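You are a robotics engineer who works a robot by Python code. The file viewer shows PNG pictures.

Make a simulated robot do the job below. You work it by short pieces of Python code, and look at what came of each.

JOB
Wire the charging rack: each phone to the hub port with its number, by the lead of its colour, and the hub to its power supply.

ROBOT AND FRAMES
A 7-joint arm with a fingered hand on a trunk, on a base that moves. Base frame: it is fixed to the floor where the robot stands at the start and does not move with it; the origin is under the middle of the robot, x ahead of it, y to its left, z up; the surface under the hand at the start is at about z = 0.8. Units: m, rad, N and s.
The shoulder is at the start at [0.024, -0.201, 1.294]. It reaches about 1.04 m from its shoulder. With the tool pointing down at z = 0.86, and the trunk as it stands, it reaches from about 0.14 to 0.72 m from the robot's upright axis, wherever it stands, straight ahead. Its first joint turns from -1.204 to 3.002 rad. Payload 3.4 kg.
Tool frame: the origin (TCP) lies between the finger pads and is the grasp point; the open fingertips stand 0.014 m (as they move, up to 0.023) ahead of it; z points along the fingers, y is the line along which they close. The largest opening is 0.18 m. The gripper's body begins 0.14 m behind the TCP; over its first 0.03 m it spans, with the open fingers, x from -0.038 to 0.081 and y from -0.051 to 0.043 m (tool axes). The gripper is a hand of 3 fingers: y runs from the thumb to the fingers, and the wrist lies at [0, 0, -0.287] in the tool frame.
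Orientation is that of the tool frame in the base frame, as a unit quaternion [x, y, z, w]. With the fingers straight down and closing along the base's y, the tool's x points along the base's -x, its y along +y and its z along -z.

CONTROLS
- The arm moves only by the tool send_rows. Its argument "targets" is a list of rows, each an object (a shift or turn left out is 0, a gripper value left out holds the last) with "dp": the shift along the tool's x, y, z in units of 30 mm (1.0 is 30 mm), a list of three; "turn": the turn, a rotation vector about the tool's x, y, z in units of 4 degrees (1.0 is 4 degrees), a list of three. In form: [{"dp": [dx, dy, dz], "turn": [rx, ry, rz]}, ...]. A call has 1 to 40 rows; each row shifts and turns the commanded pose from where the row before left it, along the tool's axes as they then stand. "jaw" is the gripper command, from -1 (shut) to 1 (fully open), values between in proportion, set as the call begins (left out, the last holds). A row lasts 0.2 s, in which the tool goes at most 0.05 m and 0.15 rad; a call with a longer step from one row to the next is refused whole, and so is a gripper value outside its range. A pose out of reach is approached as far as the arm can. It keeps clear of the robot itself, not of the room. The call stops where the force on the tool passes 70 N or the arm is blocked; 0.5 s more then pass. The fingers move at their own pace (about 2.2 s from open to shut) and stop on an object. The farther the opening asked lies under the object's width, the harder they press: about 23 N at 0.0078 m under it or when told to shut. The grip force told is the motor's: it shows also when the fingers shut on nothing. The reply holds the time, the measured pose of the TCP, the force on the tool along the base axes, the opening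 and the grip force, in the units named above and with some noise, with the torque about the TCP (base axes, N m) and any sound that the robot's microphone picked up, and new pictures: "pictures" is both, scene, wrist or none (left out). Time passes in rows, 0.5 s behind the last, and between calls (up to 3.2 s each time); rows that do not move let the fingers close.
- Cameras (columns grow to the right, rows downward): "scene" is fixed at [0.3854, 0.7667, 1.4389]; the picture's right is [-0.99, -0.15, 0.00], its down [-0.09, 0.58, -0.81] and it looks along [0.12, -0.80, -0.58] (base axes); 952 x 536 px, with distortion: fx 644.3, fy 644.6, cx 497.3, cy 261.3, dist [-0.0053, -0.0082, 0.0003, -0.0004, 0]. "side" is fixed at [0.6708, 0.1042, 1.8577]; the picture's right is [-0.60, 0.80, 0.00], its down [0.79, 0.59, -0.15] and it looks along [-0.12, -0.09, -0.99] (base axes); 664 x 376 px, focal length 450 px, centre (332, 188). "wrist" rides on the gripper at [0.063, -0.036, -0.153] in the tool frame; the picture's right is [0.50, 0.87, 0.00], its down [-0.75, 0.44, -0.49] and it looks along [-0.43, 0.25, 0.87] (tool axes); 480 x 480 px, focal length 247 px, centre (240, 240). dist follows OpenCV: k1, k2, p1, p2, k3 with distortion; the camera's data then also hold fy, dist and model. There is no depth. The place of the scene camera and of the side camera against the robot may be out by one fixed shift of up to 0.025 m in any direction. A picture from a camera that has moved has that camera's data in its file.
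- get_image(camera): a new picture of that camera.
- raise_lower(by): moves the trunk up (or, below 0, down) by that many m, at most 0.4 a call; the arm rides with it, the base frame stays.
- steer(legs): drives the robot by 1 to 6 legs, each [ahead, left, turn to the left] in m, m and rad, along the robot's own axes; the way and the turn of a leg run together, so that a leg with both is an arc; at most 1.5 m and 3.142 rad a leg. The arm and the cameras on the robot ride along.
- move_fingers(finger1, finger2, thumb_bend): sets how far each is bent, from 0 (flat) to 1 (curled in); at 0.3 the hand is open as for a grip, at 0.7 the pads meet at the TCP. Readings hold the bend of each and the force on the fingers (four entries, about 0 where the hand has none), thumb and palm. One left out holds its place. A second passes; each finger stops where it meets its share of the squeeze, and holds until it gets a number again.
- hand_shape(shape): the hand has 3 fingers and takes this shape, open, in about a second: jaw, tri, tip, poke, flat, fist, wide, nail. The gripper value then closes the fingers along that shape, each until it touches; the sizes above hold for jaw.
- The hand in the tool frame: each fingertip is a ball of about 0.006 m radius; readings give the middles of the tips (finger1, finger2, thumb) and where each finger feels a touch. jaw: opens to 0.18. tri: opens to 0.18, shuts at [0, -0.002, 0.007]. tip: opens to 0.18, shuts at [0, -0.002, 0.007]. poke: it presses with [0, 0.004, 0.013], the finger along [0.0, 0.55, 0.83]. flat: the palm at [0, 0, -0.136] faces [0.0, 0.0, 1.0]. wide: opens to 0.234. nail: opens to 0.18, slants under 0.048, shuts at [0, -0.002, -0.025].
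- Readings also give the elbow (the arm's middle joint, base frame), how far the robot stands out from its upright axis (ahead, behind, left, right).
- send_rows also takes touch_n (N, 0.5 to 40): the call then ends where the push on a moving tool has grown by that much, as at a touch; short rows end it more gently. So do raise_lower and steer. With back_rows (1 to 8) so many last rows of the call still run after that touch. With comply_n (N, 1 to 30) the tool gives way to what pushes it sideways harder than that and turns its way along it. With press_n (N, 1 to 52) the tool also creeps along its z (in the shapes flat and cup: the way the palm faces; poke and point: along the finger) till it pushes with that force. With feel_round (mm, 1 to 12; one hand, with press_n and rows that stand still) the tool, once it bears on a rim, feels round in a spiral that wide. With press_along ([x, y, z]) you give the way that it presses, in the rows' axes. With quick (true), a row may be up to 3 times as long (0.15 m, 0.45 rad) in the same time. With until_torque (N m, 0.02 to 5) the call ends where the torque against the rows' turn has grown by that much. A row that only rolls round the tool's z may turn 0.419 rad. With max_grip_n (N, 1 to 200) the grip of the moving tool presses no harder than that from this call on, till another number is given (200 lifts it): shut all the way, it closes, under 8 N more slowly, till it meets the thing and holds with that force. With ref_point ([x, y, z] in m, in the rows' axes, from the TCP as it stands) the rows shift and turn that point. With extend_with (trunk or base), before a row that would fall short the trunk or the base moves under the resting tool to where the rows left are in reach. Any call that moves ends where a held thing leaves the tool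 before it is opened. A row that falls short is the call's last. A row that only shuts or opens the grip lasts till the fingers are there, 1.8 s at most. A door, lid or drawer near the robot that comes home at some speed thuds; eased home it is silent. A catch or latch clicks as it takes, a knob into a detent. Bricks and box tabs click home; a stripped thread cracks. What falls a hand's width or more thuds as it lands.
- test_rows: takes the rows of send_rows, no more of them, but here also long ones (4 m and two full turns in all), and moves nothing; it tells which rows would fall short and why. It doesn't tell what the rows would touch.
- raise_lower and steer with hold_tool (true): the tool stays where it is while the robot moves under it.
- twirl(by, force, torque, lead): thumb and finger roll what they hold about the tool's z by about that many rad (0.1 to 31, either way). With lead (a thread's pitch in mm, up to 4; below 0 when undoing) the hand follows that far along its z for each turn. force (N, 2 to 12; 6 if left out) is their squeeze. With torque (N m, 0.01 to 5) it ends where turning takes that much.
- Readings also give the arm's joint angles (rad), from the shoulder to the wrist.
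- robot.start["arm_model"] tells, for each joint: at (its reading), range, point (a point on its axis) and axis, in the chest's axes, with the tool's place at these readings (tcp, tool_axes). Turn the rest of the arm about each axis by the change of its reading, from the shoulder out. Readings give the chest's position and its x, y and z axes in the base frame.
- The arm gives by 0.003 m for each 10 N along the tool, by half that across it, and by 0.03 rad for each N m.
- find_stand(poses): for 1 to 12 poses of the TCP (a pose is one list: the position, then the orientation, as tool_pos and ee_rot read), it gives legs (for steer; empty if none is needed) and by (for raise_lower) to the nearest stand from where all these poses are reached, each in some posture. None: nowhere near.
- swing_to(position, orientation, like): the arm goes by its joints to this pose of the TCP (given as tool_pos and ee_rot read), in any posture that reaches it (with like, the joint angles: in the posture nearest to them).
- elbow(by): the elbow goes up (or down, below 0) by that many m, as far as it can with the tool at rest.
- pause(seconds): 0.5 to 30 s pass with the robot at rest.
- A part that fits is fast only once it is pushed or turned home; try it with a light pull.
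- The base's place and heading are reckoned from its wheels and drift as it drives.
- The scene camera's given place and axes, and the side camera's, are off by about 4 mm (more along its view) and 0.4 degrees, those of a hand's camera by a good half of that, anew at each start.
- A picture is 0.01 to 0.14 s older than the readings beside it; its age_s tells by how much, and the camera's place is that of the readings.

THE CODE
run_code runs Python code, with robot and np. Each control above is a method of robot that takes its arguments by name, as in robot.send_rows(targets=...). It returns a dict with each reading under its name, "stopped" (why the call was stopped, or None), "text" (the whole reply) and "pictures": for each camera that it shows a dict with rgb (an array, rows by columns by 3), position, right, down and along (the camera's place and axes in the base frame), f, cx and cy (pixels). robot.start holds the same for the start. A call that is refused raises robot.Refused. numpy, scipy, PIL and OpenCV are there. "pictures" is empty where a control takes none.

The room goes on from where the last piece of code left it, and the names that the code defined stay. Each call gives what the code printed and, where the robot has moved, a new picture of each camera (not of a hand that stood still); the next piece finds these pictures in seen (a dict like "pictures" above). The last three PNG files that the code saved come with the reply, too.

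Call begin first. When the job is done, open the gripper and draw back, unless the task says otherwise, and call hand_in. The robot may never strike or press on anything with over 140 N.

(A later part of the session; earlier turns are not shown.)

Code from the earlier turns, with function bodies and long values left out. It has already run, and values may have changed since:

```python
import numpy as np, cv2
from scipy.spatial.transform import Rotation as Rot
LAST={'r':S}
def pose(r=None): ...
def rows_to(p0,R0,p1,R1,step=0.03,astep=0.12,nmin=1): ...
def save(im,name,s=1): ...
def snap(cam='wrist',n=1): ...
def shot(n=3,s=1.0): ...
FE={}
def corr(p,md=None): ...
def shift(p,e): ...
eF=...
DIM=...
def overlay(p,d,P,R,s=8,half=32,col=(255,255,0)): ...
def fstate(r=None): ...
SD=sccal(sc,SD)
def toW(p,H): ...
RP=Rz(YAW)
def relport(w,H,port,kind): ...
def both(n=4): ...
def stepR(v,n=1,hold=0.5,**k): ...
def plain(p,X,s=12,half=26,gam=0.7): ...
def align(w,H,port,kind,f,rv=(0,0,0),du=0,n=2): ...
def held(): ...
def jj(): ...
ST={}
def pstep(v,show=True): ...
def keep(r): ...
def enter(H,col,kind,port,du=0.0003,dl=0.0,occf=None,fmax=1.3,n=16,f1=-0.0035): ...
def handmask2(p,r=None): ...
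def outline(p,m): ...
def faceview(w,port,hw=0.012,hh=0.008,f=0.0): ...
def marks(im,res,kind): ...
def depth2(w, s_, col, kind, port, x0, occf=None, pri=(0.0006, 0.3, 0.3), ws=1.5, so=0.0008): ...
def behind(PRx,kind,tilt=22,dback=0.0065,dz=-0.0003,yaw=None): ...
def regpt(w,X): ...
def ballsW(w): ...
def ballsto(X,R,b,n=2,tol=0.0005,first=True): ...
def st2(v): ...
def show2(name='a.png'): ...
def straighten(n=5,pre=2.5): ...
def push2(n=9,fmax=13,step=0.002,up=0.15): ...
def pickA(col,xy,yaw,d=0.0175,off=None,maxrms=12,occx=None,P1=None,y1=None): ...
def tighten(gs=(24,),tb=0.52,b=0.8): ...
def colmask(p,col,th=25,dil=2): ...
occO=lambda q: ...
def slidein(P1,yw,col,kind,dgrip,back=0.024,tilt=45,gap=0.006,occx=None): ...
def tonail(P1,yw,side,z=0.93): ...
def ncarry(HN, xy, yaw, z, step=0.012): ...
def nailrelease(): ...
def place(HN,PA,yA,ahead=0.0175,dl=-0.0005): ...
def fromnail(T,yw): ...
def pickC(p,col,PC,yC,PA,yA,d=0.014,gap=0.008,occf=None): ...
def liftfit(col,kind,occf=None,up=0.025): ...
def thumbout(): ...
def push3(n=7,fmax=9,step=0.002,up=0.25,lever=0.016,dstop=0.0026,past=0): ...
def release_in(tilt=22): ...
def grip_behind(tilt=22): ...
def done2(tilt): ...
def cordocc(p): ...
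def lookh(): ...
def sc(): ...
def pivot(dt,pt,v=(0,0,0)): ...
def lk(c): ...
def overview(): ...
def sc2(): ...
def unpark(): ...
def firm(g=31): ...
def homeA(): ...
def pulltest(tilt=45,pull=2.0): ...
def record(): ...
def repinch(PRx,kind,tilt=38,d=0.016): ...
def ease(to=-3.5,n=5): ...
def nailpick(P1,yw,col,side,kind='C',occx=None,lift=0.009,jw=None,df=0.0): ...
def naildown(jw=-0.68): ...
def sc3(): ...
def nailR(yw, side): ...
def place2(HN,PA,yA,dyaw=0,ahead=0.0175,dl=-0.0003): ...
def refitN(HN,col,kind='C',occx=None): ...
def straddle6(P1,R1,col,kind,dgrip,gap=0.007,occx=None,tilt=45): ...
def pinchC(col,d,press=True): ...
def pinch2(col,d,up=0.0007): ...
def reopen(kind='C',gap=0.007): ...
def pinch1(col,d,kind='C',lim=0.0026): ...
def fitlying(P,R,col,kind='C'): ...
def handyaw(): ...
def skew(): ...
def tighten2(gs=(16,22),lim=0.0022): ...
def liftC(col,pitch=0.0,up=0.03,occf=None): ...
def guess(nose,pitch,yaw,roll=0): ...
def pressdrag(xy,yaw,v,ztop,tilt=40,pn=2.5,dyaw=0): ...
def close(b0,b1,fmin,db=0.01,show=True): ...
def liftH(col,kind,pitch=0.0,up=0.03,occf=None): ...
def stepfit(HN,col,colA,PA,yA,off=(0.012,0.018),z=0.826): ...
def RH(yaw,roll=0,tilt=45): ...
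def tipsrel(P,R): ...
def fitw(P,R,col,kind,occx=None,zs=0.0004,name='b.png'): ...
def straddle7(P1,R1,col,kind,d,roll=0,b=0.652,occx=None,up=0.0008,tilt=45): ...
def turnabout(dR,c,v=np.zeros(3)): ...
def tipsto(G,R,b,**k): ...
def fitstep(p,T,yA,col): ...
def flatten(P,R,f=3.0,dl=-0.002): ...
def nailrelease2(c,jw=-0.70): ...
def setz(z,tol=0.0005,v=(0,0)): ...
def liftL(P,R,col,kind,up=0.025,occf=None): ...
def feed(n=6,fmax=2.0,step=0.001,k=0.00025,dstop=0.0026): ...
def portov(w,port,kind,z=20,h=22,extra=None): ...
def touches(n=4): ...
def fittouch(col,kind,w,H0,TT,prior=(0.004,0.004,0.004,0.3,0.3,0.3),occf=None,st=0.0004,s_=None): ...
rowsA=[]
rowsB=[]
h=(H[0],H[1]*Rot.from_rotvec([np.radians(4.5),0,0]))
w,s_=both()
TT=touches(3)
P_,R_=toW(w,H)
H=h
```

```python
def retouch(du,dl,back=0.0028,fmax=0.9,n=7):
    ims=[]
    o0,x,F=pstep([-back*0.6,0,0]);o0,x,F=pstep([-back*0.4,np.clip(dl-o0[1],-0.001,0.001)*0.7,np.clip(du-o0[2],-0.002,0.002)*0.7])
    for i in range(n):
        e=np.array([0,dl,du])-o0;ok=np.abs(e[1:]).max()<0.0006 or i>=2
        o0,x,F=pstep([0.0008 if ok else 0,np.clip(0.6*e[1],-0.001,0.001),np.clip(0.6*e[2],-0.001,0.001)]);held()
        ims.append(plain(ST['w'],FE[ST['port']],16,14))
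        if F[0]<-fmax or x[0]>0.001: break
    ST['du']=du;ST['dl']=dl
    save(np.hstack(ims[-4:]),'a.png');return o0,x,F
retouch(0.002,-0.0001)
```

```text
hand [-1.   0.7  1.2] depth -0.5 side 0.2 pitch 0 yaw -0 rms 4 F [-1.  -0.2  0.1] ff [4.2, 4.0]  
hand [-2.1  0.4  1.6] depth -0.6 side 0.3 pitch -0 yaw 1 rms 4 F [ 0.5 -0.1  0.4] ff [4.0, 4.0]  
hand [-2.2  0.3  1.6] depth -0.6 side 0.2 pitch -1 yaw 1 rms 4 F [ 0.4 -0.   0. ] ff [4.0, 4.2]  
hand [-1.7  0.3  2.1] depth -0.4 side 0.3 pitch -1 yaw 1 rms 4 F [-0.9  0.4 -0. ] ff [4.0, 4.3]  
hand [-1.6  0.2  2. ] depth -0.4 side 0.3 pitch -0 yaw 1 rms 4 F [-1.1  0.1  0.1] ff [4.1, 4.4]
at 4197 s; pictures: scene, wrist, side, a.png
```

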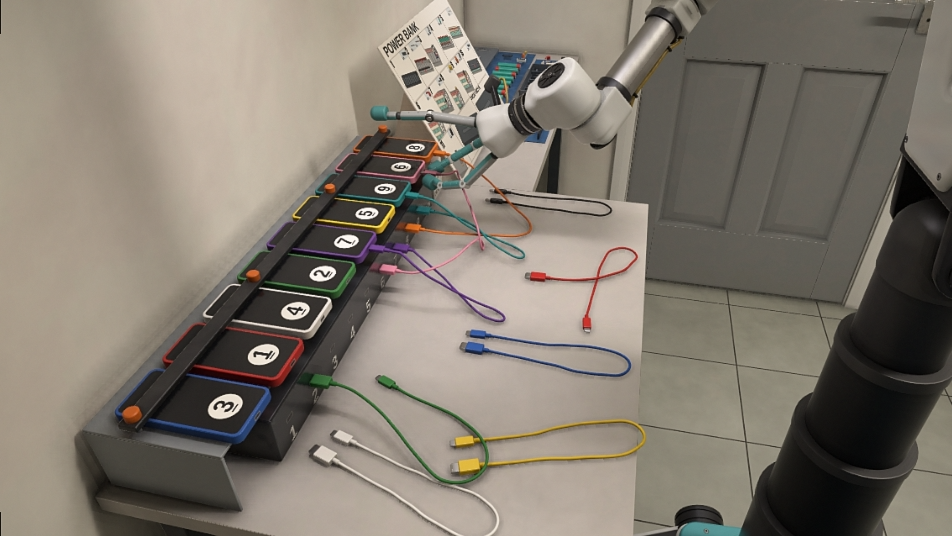

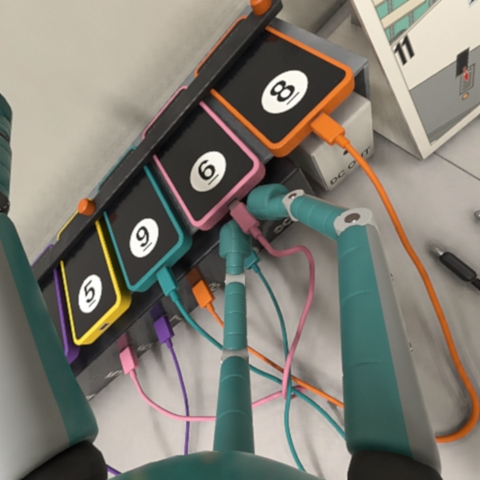

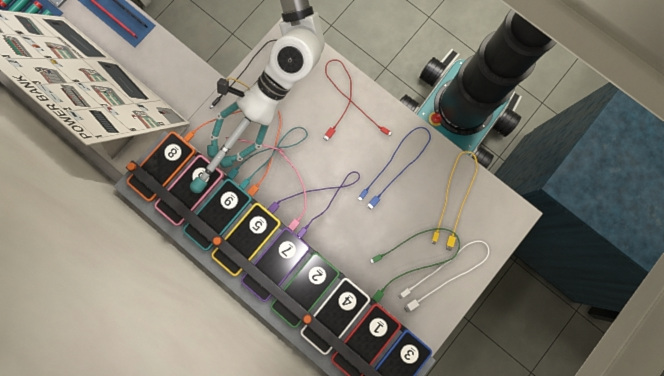

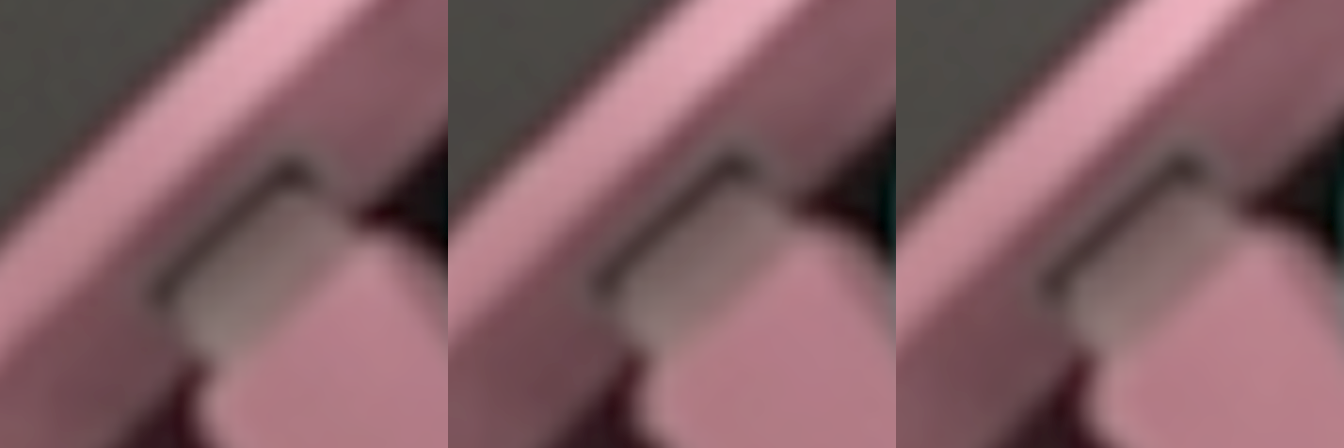

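```python
retouch(0.0029,-0.0003,back=0.002)
```

```text
hand [-1.8  0.   1.4] depth -0.6 side 0.2 pitch -1 yaw 2 rms 4 F [-0.1  0.3 -0. ] ff [4.0, 4.3]  
hand [-4.1  0.   2.3] depth -2.3 side 0.1 pitch -0 yaw 0 rms 3 F [0.3 0.1 0.1] ff [4.0, 4.0]  
hand [-3.2 -0.   3.7] depth -0.5 side 0.2 pitch -0 yaw 0 rms 4 F [-0.   0.2  0.1] ff [4.1, 4.1]  
hand [-2.2 -1.4  3.2] depth 0.2 side -0.5 pitch -1 yaw 1 rms 4 F [ 0.2 -0.1  0.2] ff [4.1, 4.1]  
hand [-1.8 -0.6  2.8] depth 0.4 side -0.3 pitch -0 yaw -0 rms 4 F [-0.  -0.4  0. ] ff [4.2, 4.0]  
hand [-1.4 -0.6  3.2] depth 0.6 side -0.3 pitch -0 yaw -0 rms 4 F [-0.9 -0.4 -0.6] ff [4.3, 4.2]
at 4205 s; pictures: scene, wrist, side, a.png
```

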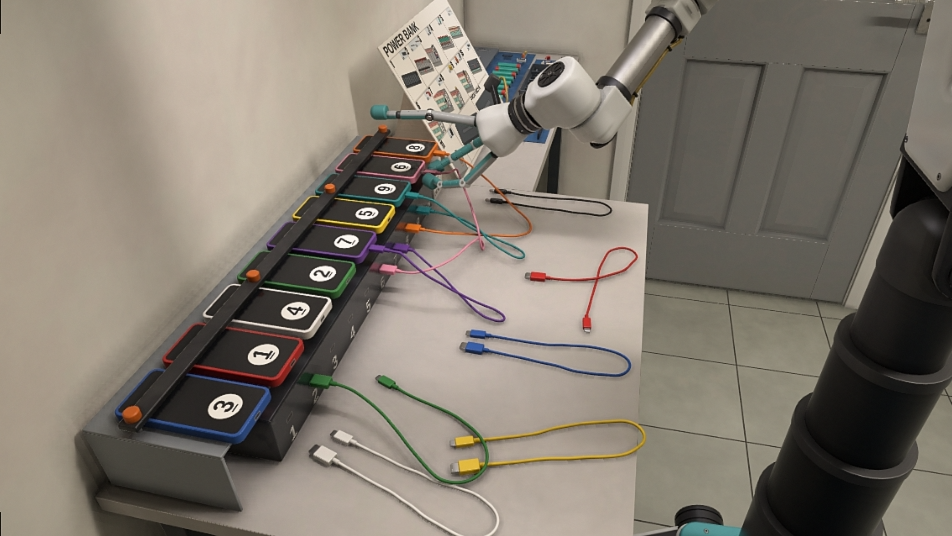

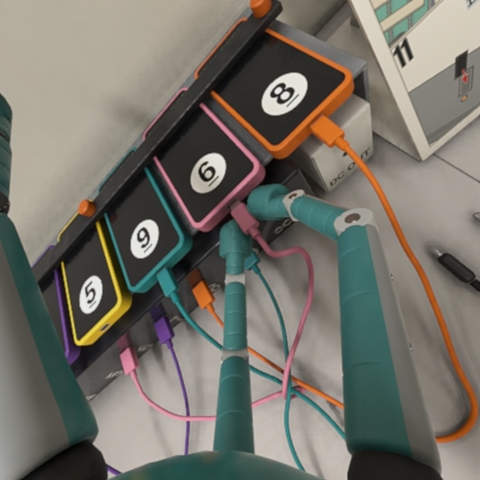

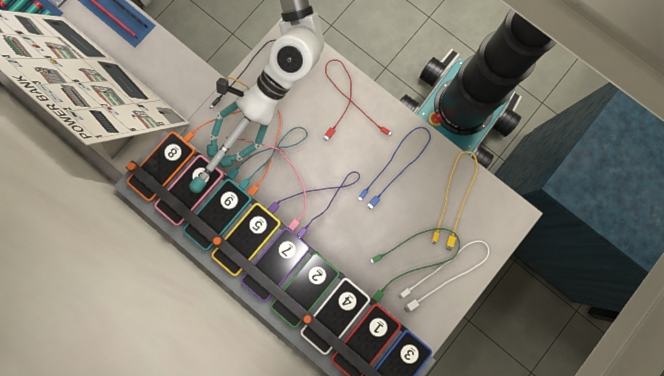

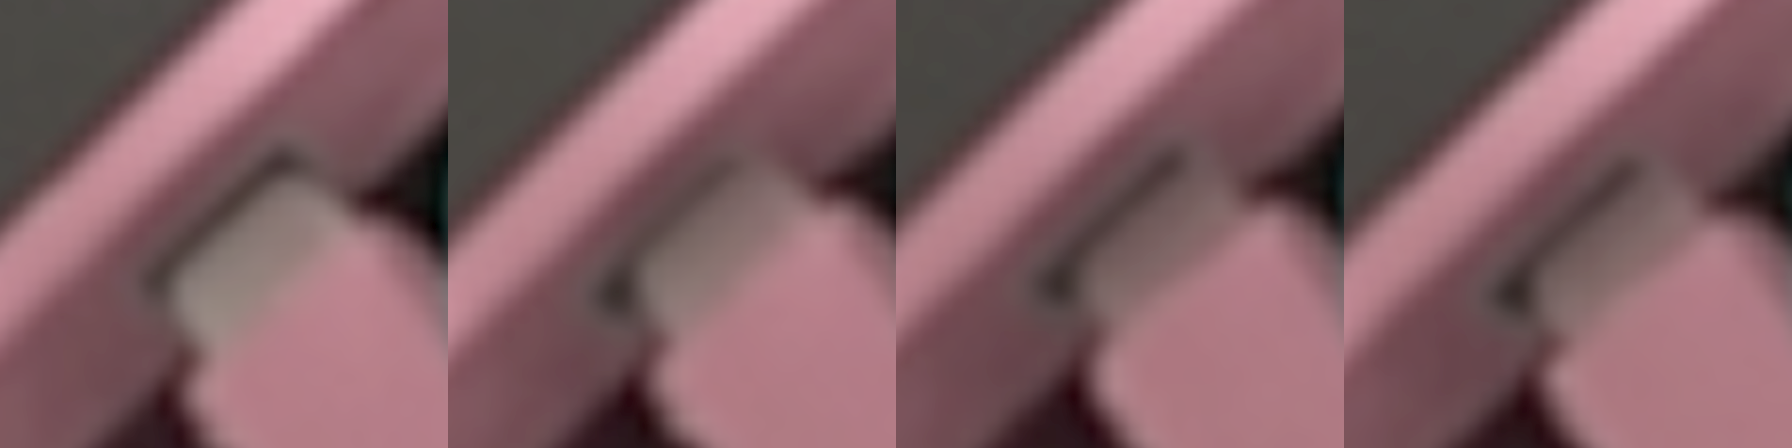

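```python
ims=[];ST['du']=0.0029;ST['dl']=-0.0001
o0,x,F=pstep([0,0,0])
for i in range(8):
    e=np.array([0,ST['dl'],ST['du']+0.0001*max(0,-F[0])])-o0
    o0,x,F=pstep([0.0009,np.clip(0.6*e[1],-0.0006,0.0006),np.clip(0.6*e[2],-0.0006,0.0006)]);held()
    ims.append(plain(ST['w'],FE['ppink'],16,14))
    if F[0]<-4.3 or x[0]>0.003 or abs(x[2])>0.14 or abs(x[3])>0.14: break
save(np.hstack(ims[-4:]),'a.png');x,F=st2([0,0,0]);show2('b.png');fstate()
```

```text
hand [-1.4 -0.6  3.2] depth 0.7 side -0.3 pitch -0 yaw -0 rms 4 F [-1.2 -0.4  0. ] ff [4.2, 4.2]  
hand [-1.1 -0.7  2.7] depth 0.4 side -0.4 pitch -1 yaw 1 rms 4 F [-1.5  0.1 -0. ] ff [4.3, 4.3]  
hand [-0.1 -0.5  3.1] depth 1.0 side -0.3 pitch -0 yaw -0 rms 4 F [-2.5  0.1 -0.1] ff [4.4, 4.2]  
hand [ 0.5 -0.2  2.6] depth 0.7 side -0.3 pitch -1 yaw -1 rms 4 F [-3.1  0.1 -0.3] ff [4.5, 4.3]  
hand [0.9 0.1 2.8] depth 0.9 side -0.3 pitch -0 yaw -2 rms 4 F [-3.6  0.1 -0.2] ff [4.5, 4.4]  
hand [1.3 0.3 3. ] depth 0.9 side -0.3 pitch -0 yaw -2 rms 4 F [-3.6  0.6  0. ] ff [4.5, 4.3]  
hand [2.5 0.2 3.2] depth 0.9 side -0.2 pitch -0 yaw -2 rms 4 F [-4.3  0.2 -0.3] ff [4.4, 4.5]  
hand [3.9 0.4 2.6] depth 0.3 side -0.2 pitch -0 yaw -3 rms 4 F [-4.6  0.1 -0.6] ff [4.4, 4.6]  
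balls [-11.    0.9  -0.6] depth 0.8 side -0.3 pitch -4 yaw -4 F [-4.5  0.3 -0.1] [4.5, 4.5]
tips [[10.7, 10.9, 8.1], [-8.2, 3.4, 6.6], [-0.4, -138.5, -15.5]] f 4.5 4.5 0.1 g 4.5 w 0.1358 F [-4.62, 0.69, -0.23] z 0.904
at 4214 s; pictures: scene, wrist, side, a.png, b.png
```

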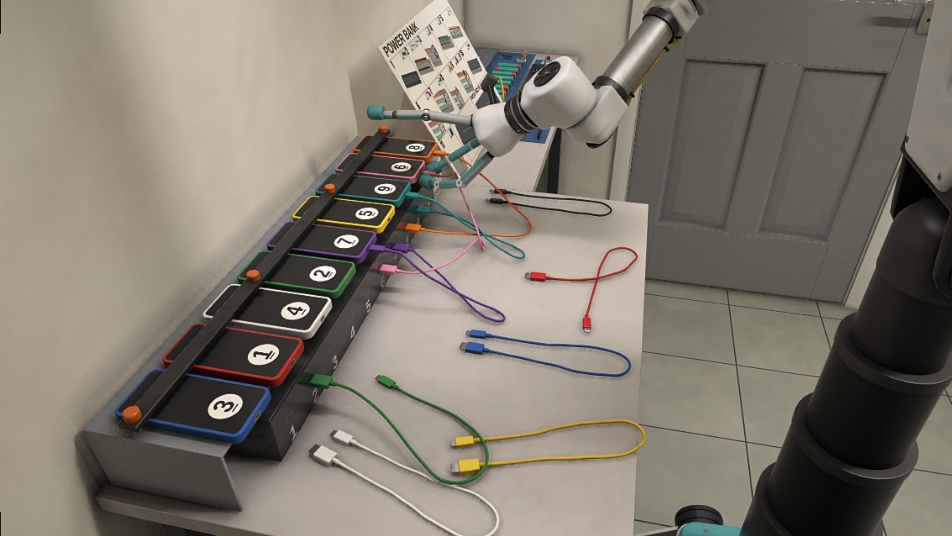

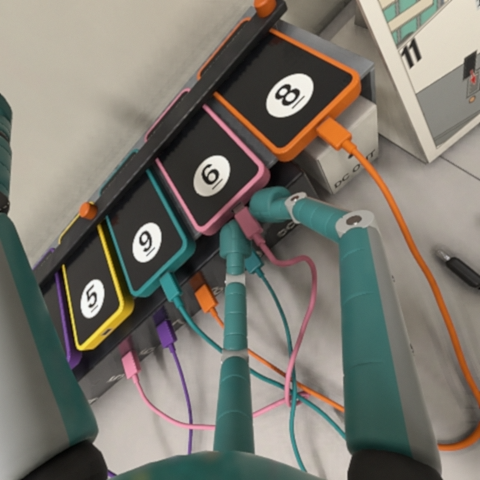

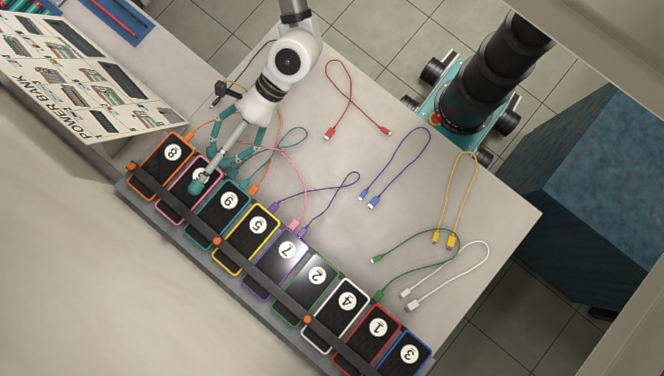

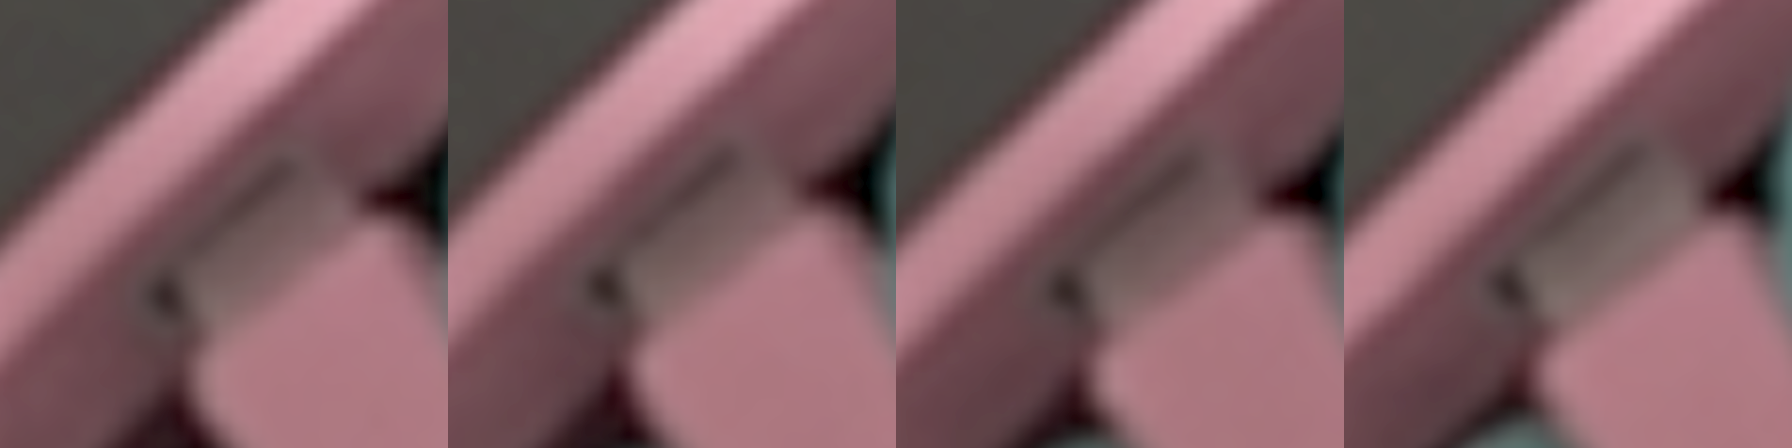

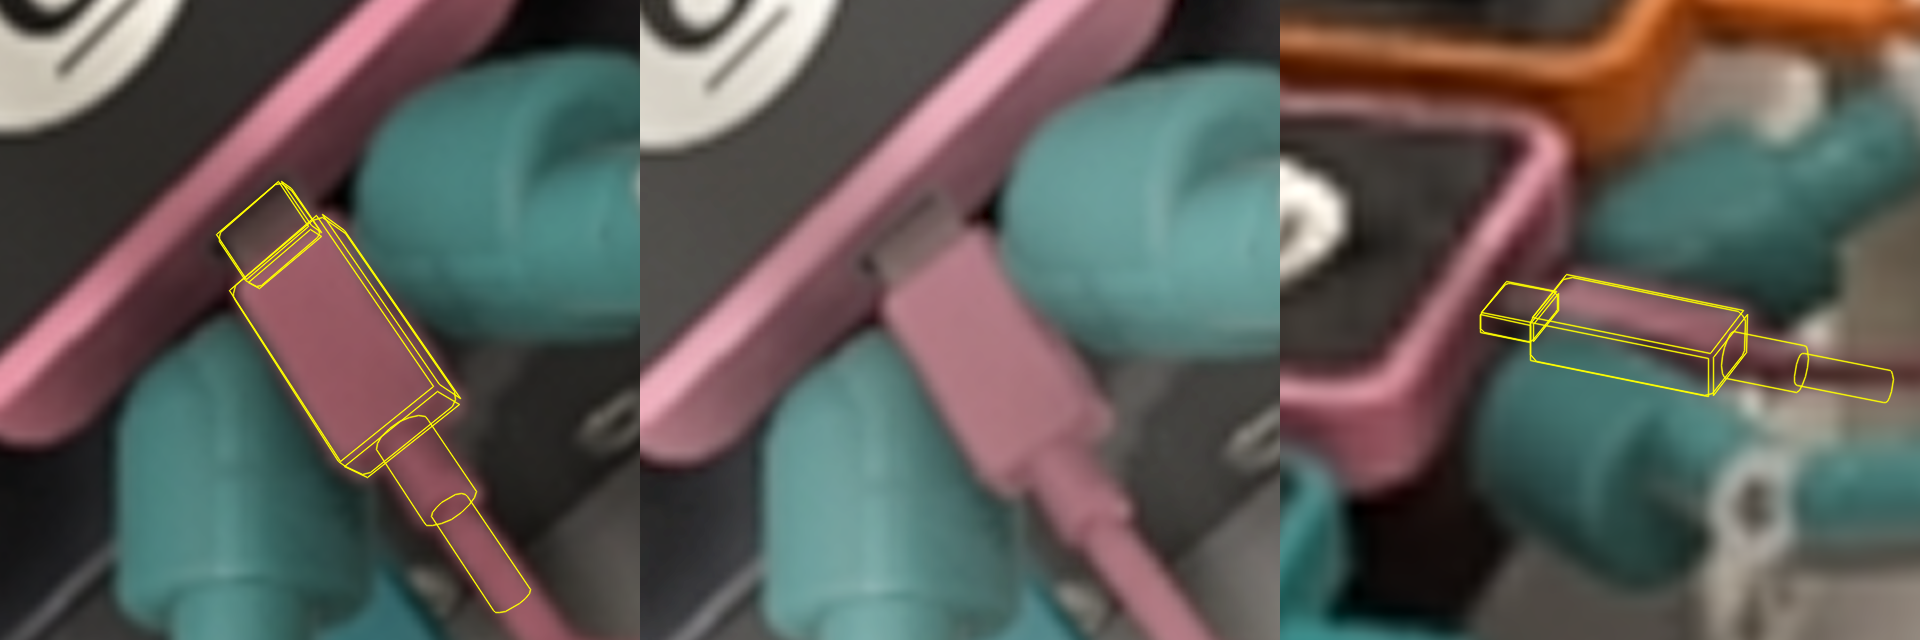

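```python
def rollstep(deg,v=(0,0,0),ax=(1,0,0),c=None):
    P,R=pose();c=FE[ST['port']]+RP.apply([-0.008,0,0]) if c is None else c
    dR=Rot.from_rotvec(RP.apply(ax)*np.radians(deg))
    keep(robot.send_rows(targets=rows_to(P,R,c+dR.apply(P-c)+RP.apply(v),dR*R,1,0.02,nmin=2)))
ims=[]
for i in range(3):
    rollstep(-3,(0,-0.0002,0));x,F=st2([0,0,0]);ims.append(plain(ST['w'],FE['ppink'],16,14));held()
    if x[0]>0.002: break
save(np.hstack(ims[-4:]),'a.png');show2('b.png');fstate()
```

```text
balls [-13.5   2.2   0.3] depth 0.9 side -0.4 pitch -1 yaw -4 F [-3.   0.2 -0.3] [4.4, 4.3]
balls [-14.3   1.8   0.3] depth 0.6 side -0.3 pitch 2 yaw -2 F [-2.8  1.2 -0.2] [3.7, 4.8]
balls [-13.6   0.8  -0.7] depth 0.7 side -0.3 pitch 0 yaw -1 F [-2.2  1.2 -0.1] [3.8, 4.7]
tips [[11.7, 9.8, 8.0], [-8.2, 3.4, 6.6], [-0.4, -138.5, -15.5]] f 3.8 4.7 0.1 g 4.2 w 0.1351 F [-2.29, 1.46, -0.22] z 0.9039
at 4218 s; pictures: scene, wrist, side, a.png, b.png
```

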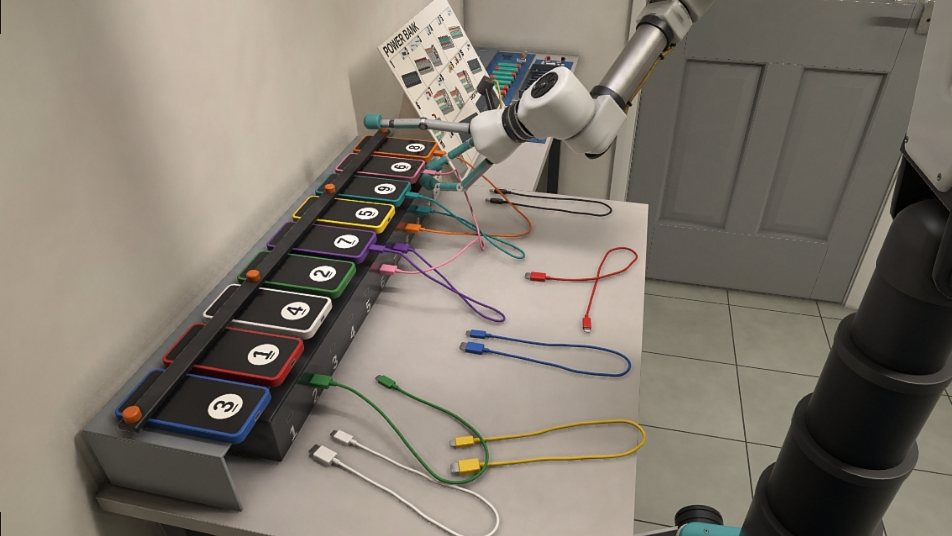

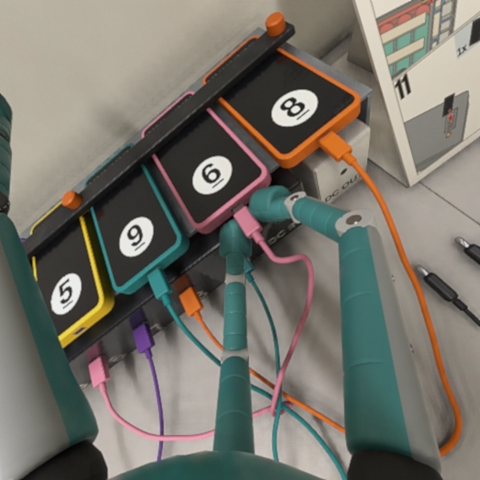

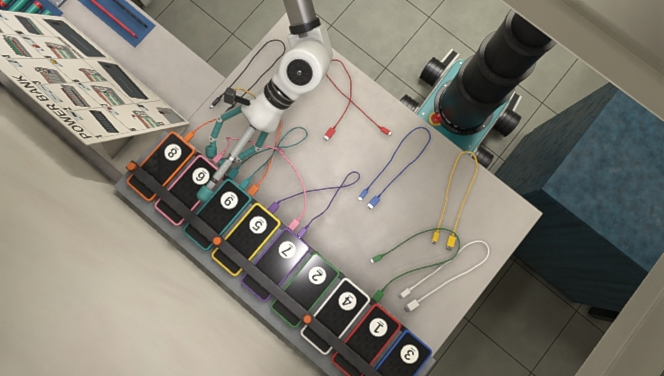

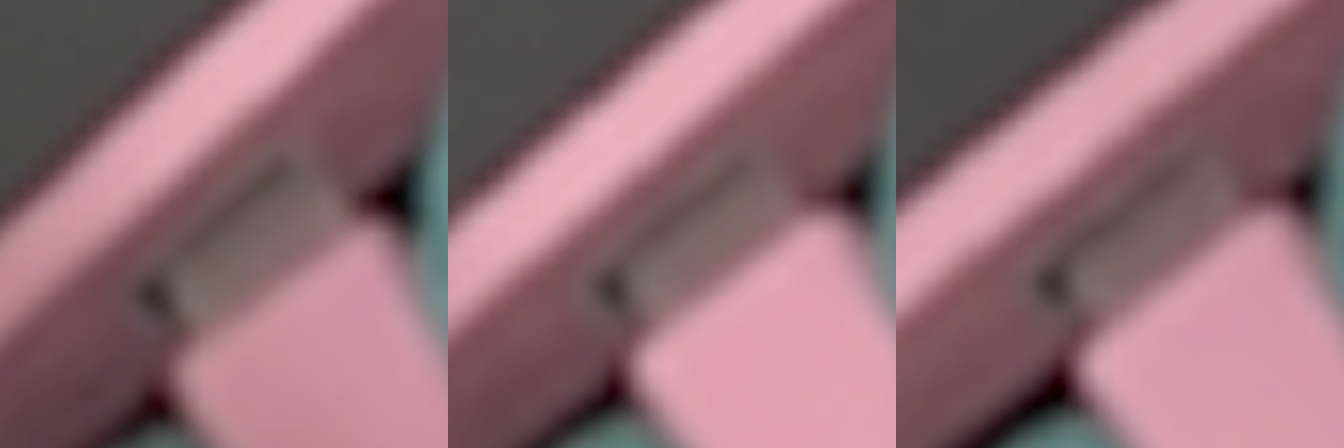

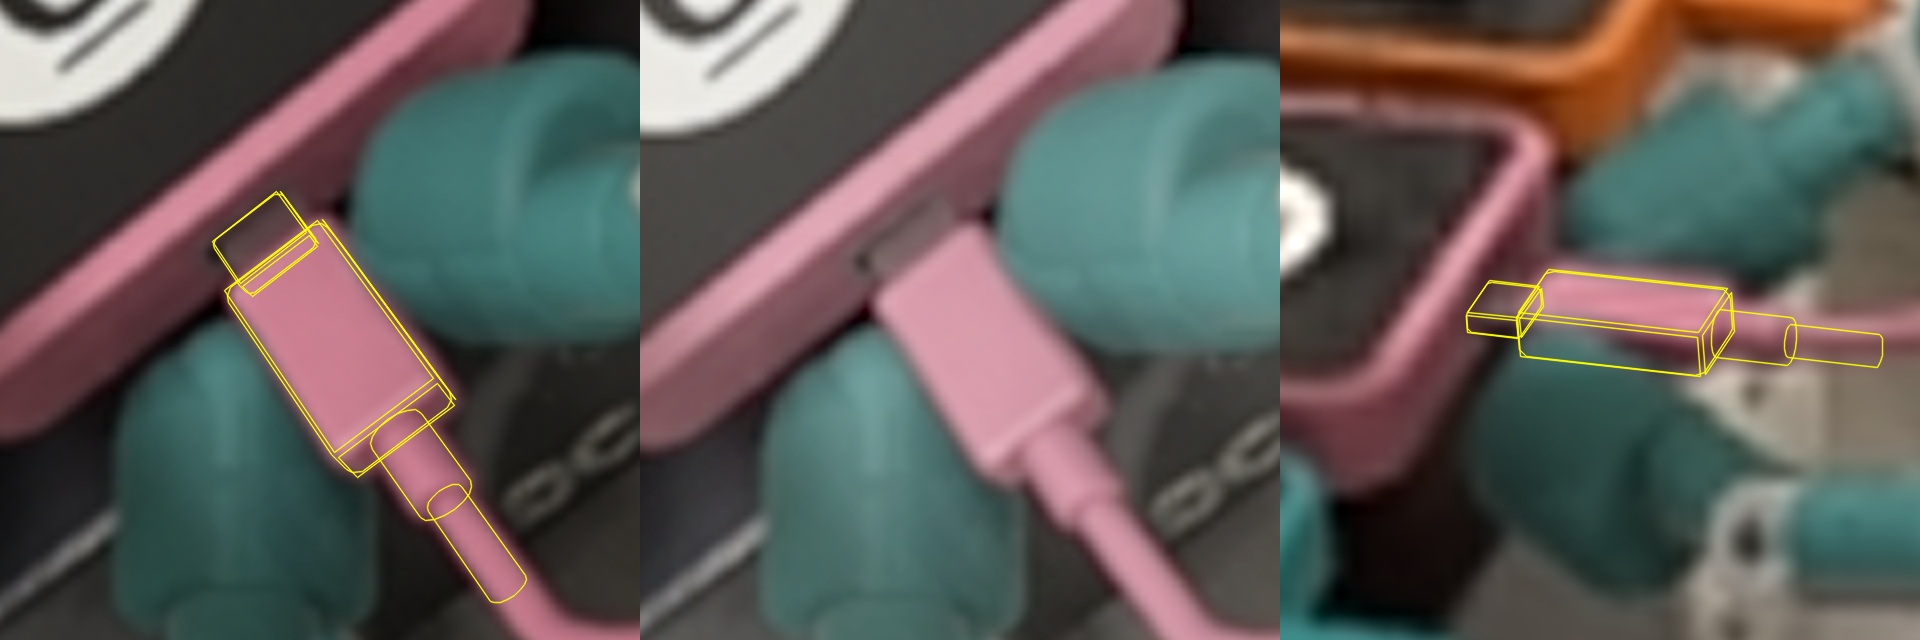

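```python
ims=[]
for v in [(0,0.0008,0),(0,0.0008,0),(0.0006,0.0005,0)]:
    x,F=st2(v);ims.append(plain(ST['w'],FE['ppink'],16,14));held()
    if F[1]<-0.7: break
save(np.hstack(ims[-4:]),'a.png');show2('b.png');fstate()
```

```text
balls [-14.2   1.1   1.9] depth 0.7 side -0.2 pitch -2 yaw -3 F [-3.2 -0.4  0.2] [4.4, 4.3]
balls [-14.1   4.5  -2.4] depth 13.5 side -0.0 pitch -5 yaw -10 F [-1.  -1.5  0.1] [2.1, 0.2]
Traceback (most recent call last):
  File "code411", line 4, in <module>
    x,F=st2(v);ims.append(plain(ST['w'],FE['ppink'],16,14));held()
                                                            ~~~~^^
  File "code66", line 18, in held
    if min(ff[:2])<2: raise Bad('plug lost')
                      ^^^^^^^^^^^^^^^^^^^^^^
Bad: plug lost
at 4221 s; pictures: scene, wrist, side
```

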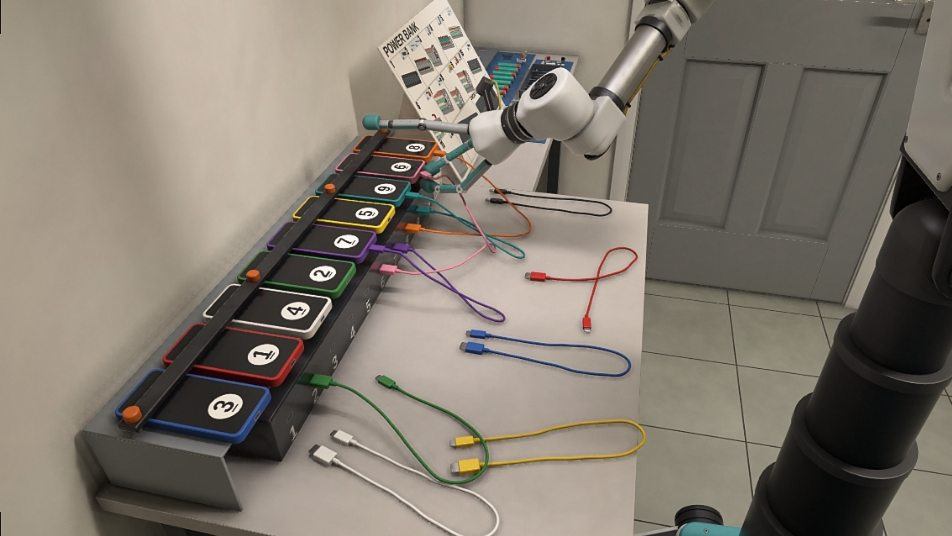

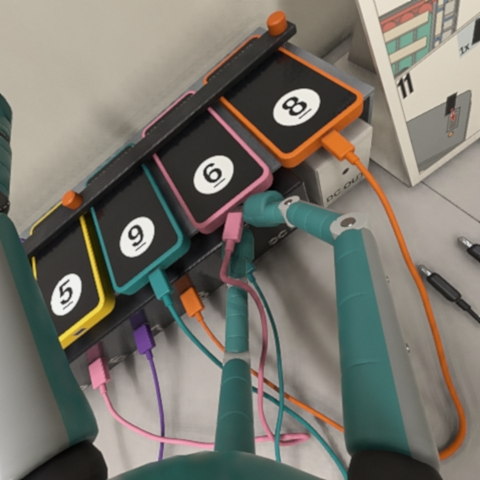

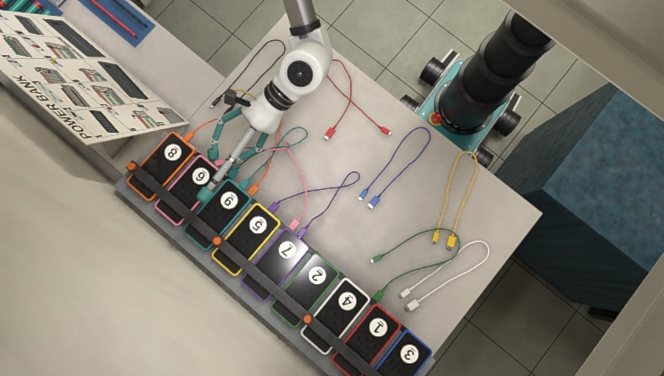

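```python
w,s_=both();fstate();print(LAST['r']['touch'])
c=FE['ppink']-0.015*eF
save(np.hstack([plain(w,c,8,60,0.8),plain(s_,c,16,30,0.8)]),'a.png')
```

```text
reg ['dcout', 'pyellow', 'Lyellow', 'Lteal', 'Lpink', 'Lorange'] shift mm [-1.   2.   0.3] res px 0.15
tips [[6.7, 7.1, 7.2], [-8.7, 4.8, 7.8], [-0.4, -138.5, -15.5]] f 2.3 1.4 0.0 g 1.7 w 0.1321 F [-1.86, -1.26, 0.08] z 0.9038
[[0.004, 0.0041, 0.0087], [-0.0056, 0.001, 0.005], None]
at 4222 s; pictures: scene, wrist, side, a.png
```

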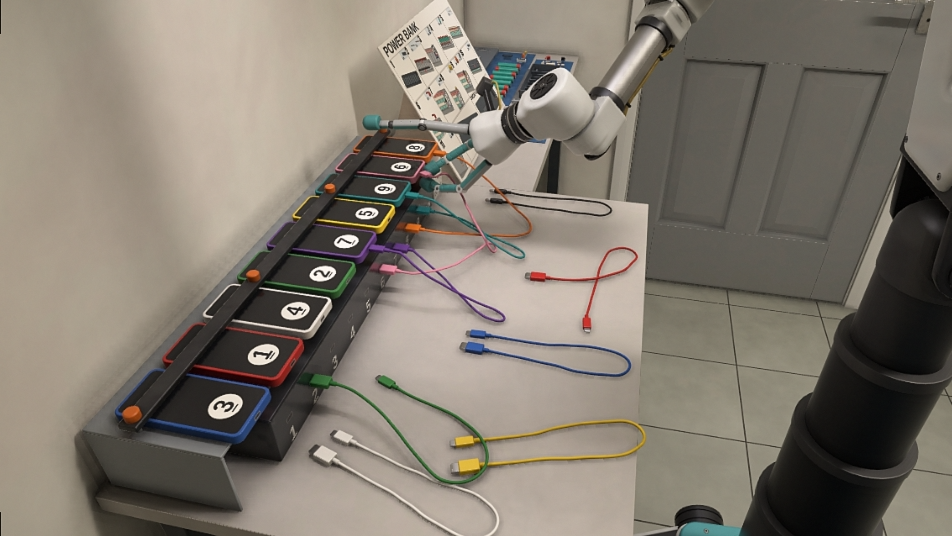

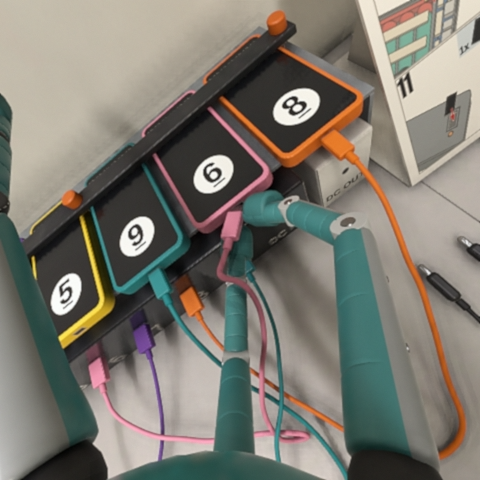

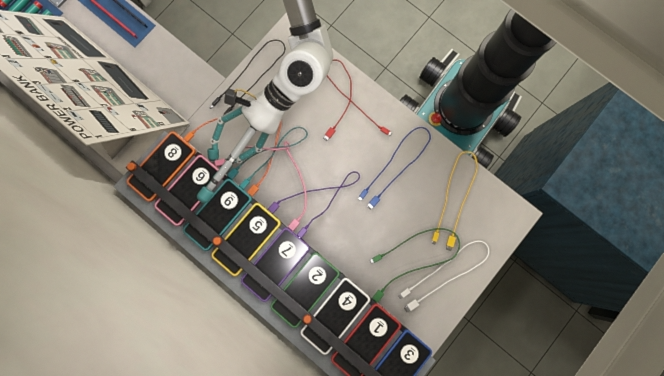

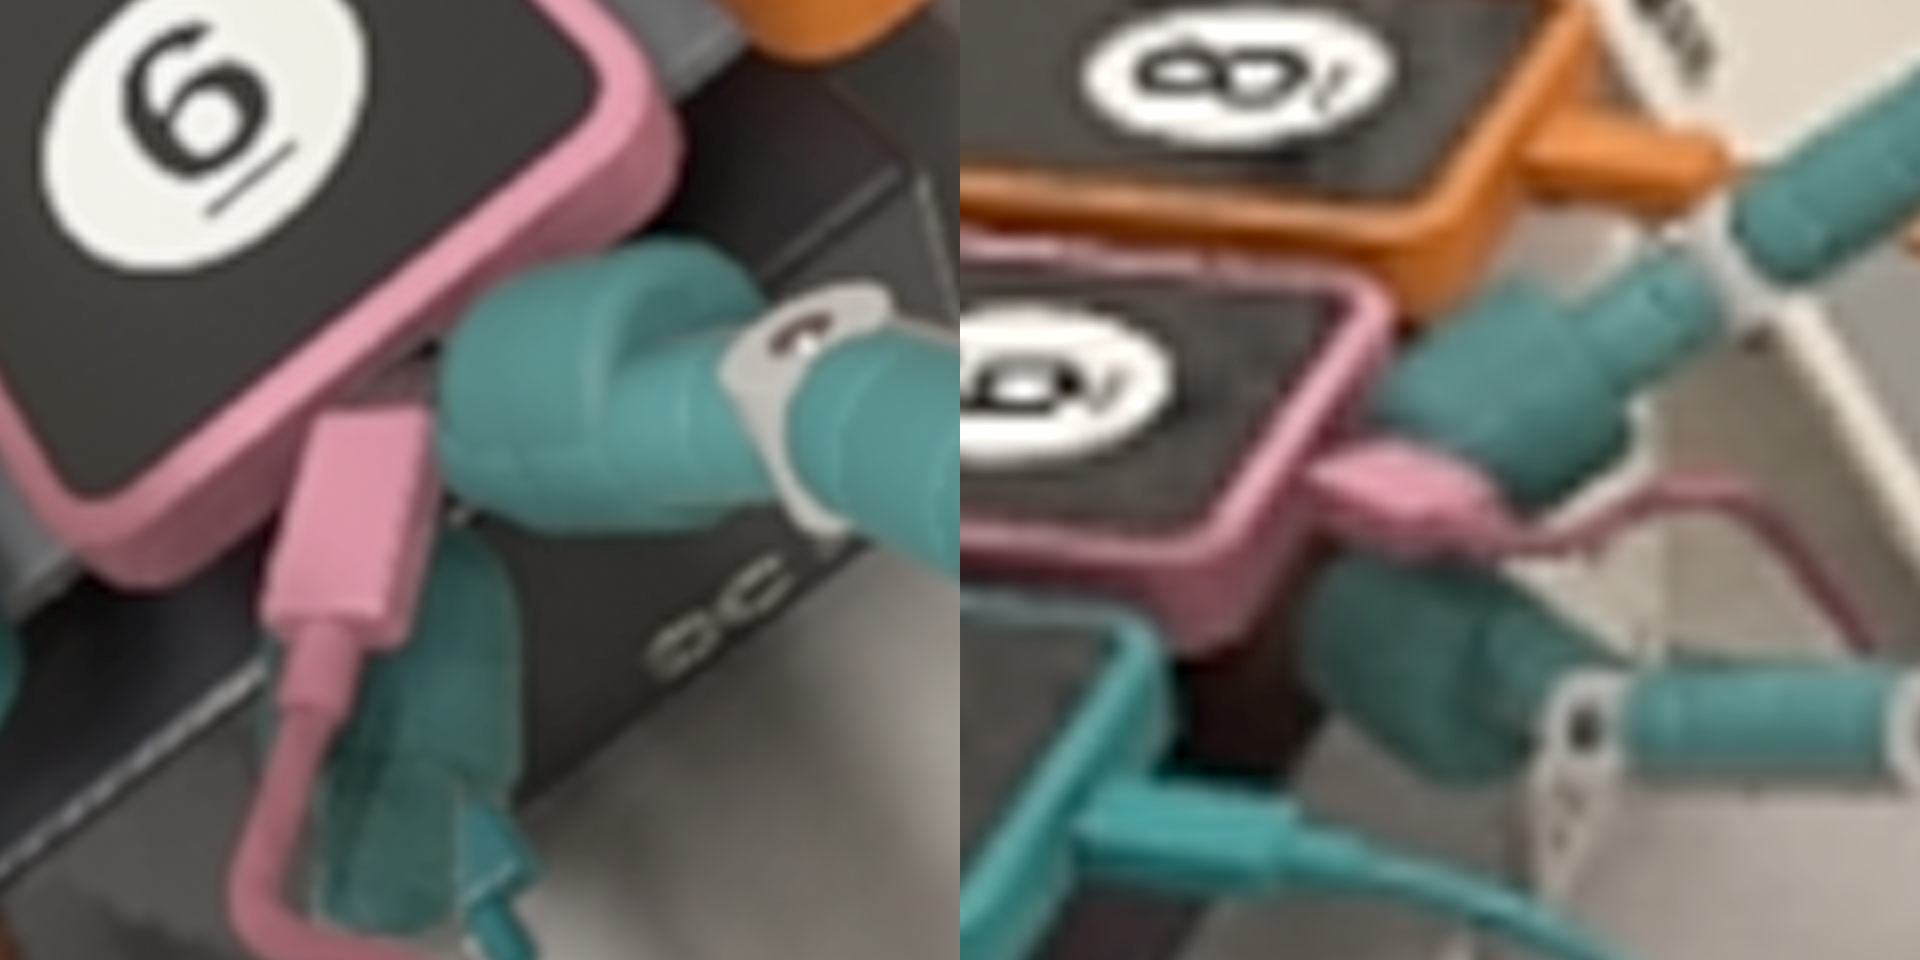

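```python
for v in [(-0.002,0,-0.001),(-0.003,0,-0.002),(-0.004,0,-0.003)]:
    stepR(v,n=2,hold=0);fstate()
w=corr(shot(2,0.5));s_=shift(snap('scene',3),SD)
c=ballsW(w)
save(np.hstack([plain(w,c,8,60,0.8),plain(s_,c,16,30,0.8)]),'a.png')
```

```text
tips [[5.6, 6.7, 7.1], [-9.8, 5.9, 8.5], [-0.4, -138.5, -15.5]] f 0.9 0.1 0.1 g 0.7 w 0.1316 F [0.8, -1.2, 0.6] z 0.9048
tips [[3.3, 5.5, 5.7], [-9.8, 5.9, 8.5], [-0.4, -138.5, -15.5]] f 0.2 0.0 0.0 g 0.1 w 0.1305 F [-0.5, 0.7, -0.3] z 0.902
tips [[3.3, 5.5, 5.7], [-9.8, 5.9, 8.5], [-0.4, -138.5, -15.5]] f 0.0 0.0 0.0 g 0.1 w 0.1304 F [-0.7, -0.6, -0.2] z 0.9003
at 4225 s; pictures: scene, wrist, side, a.png
```

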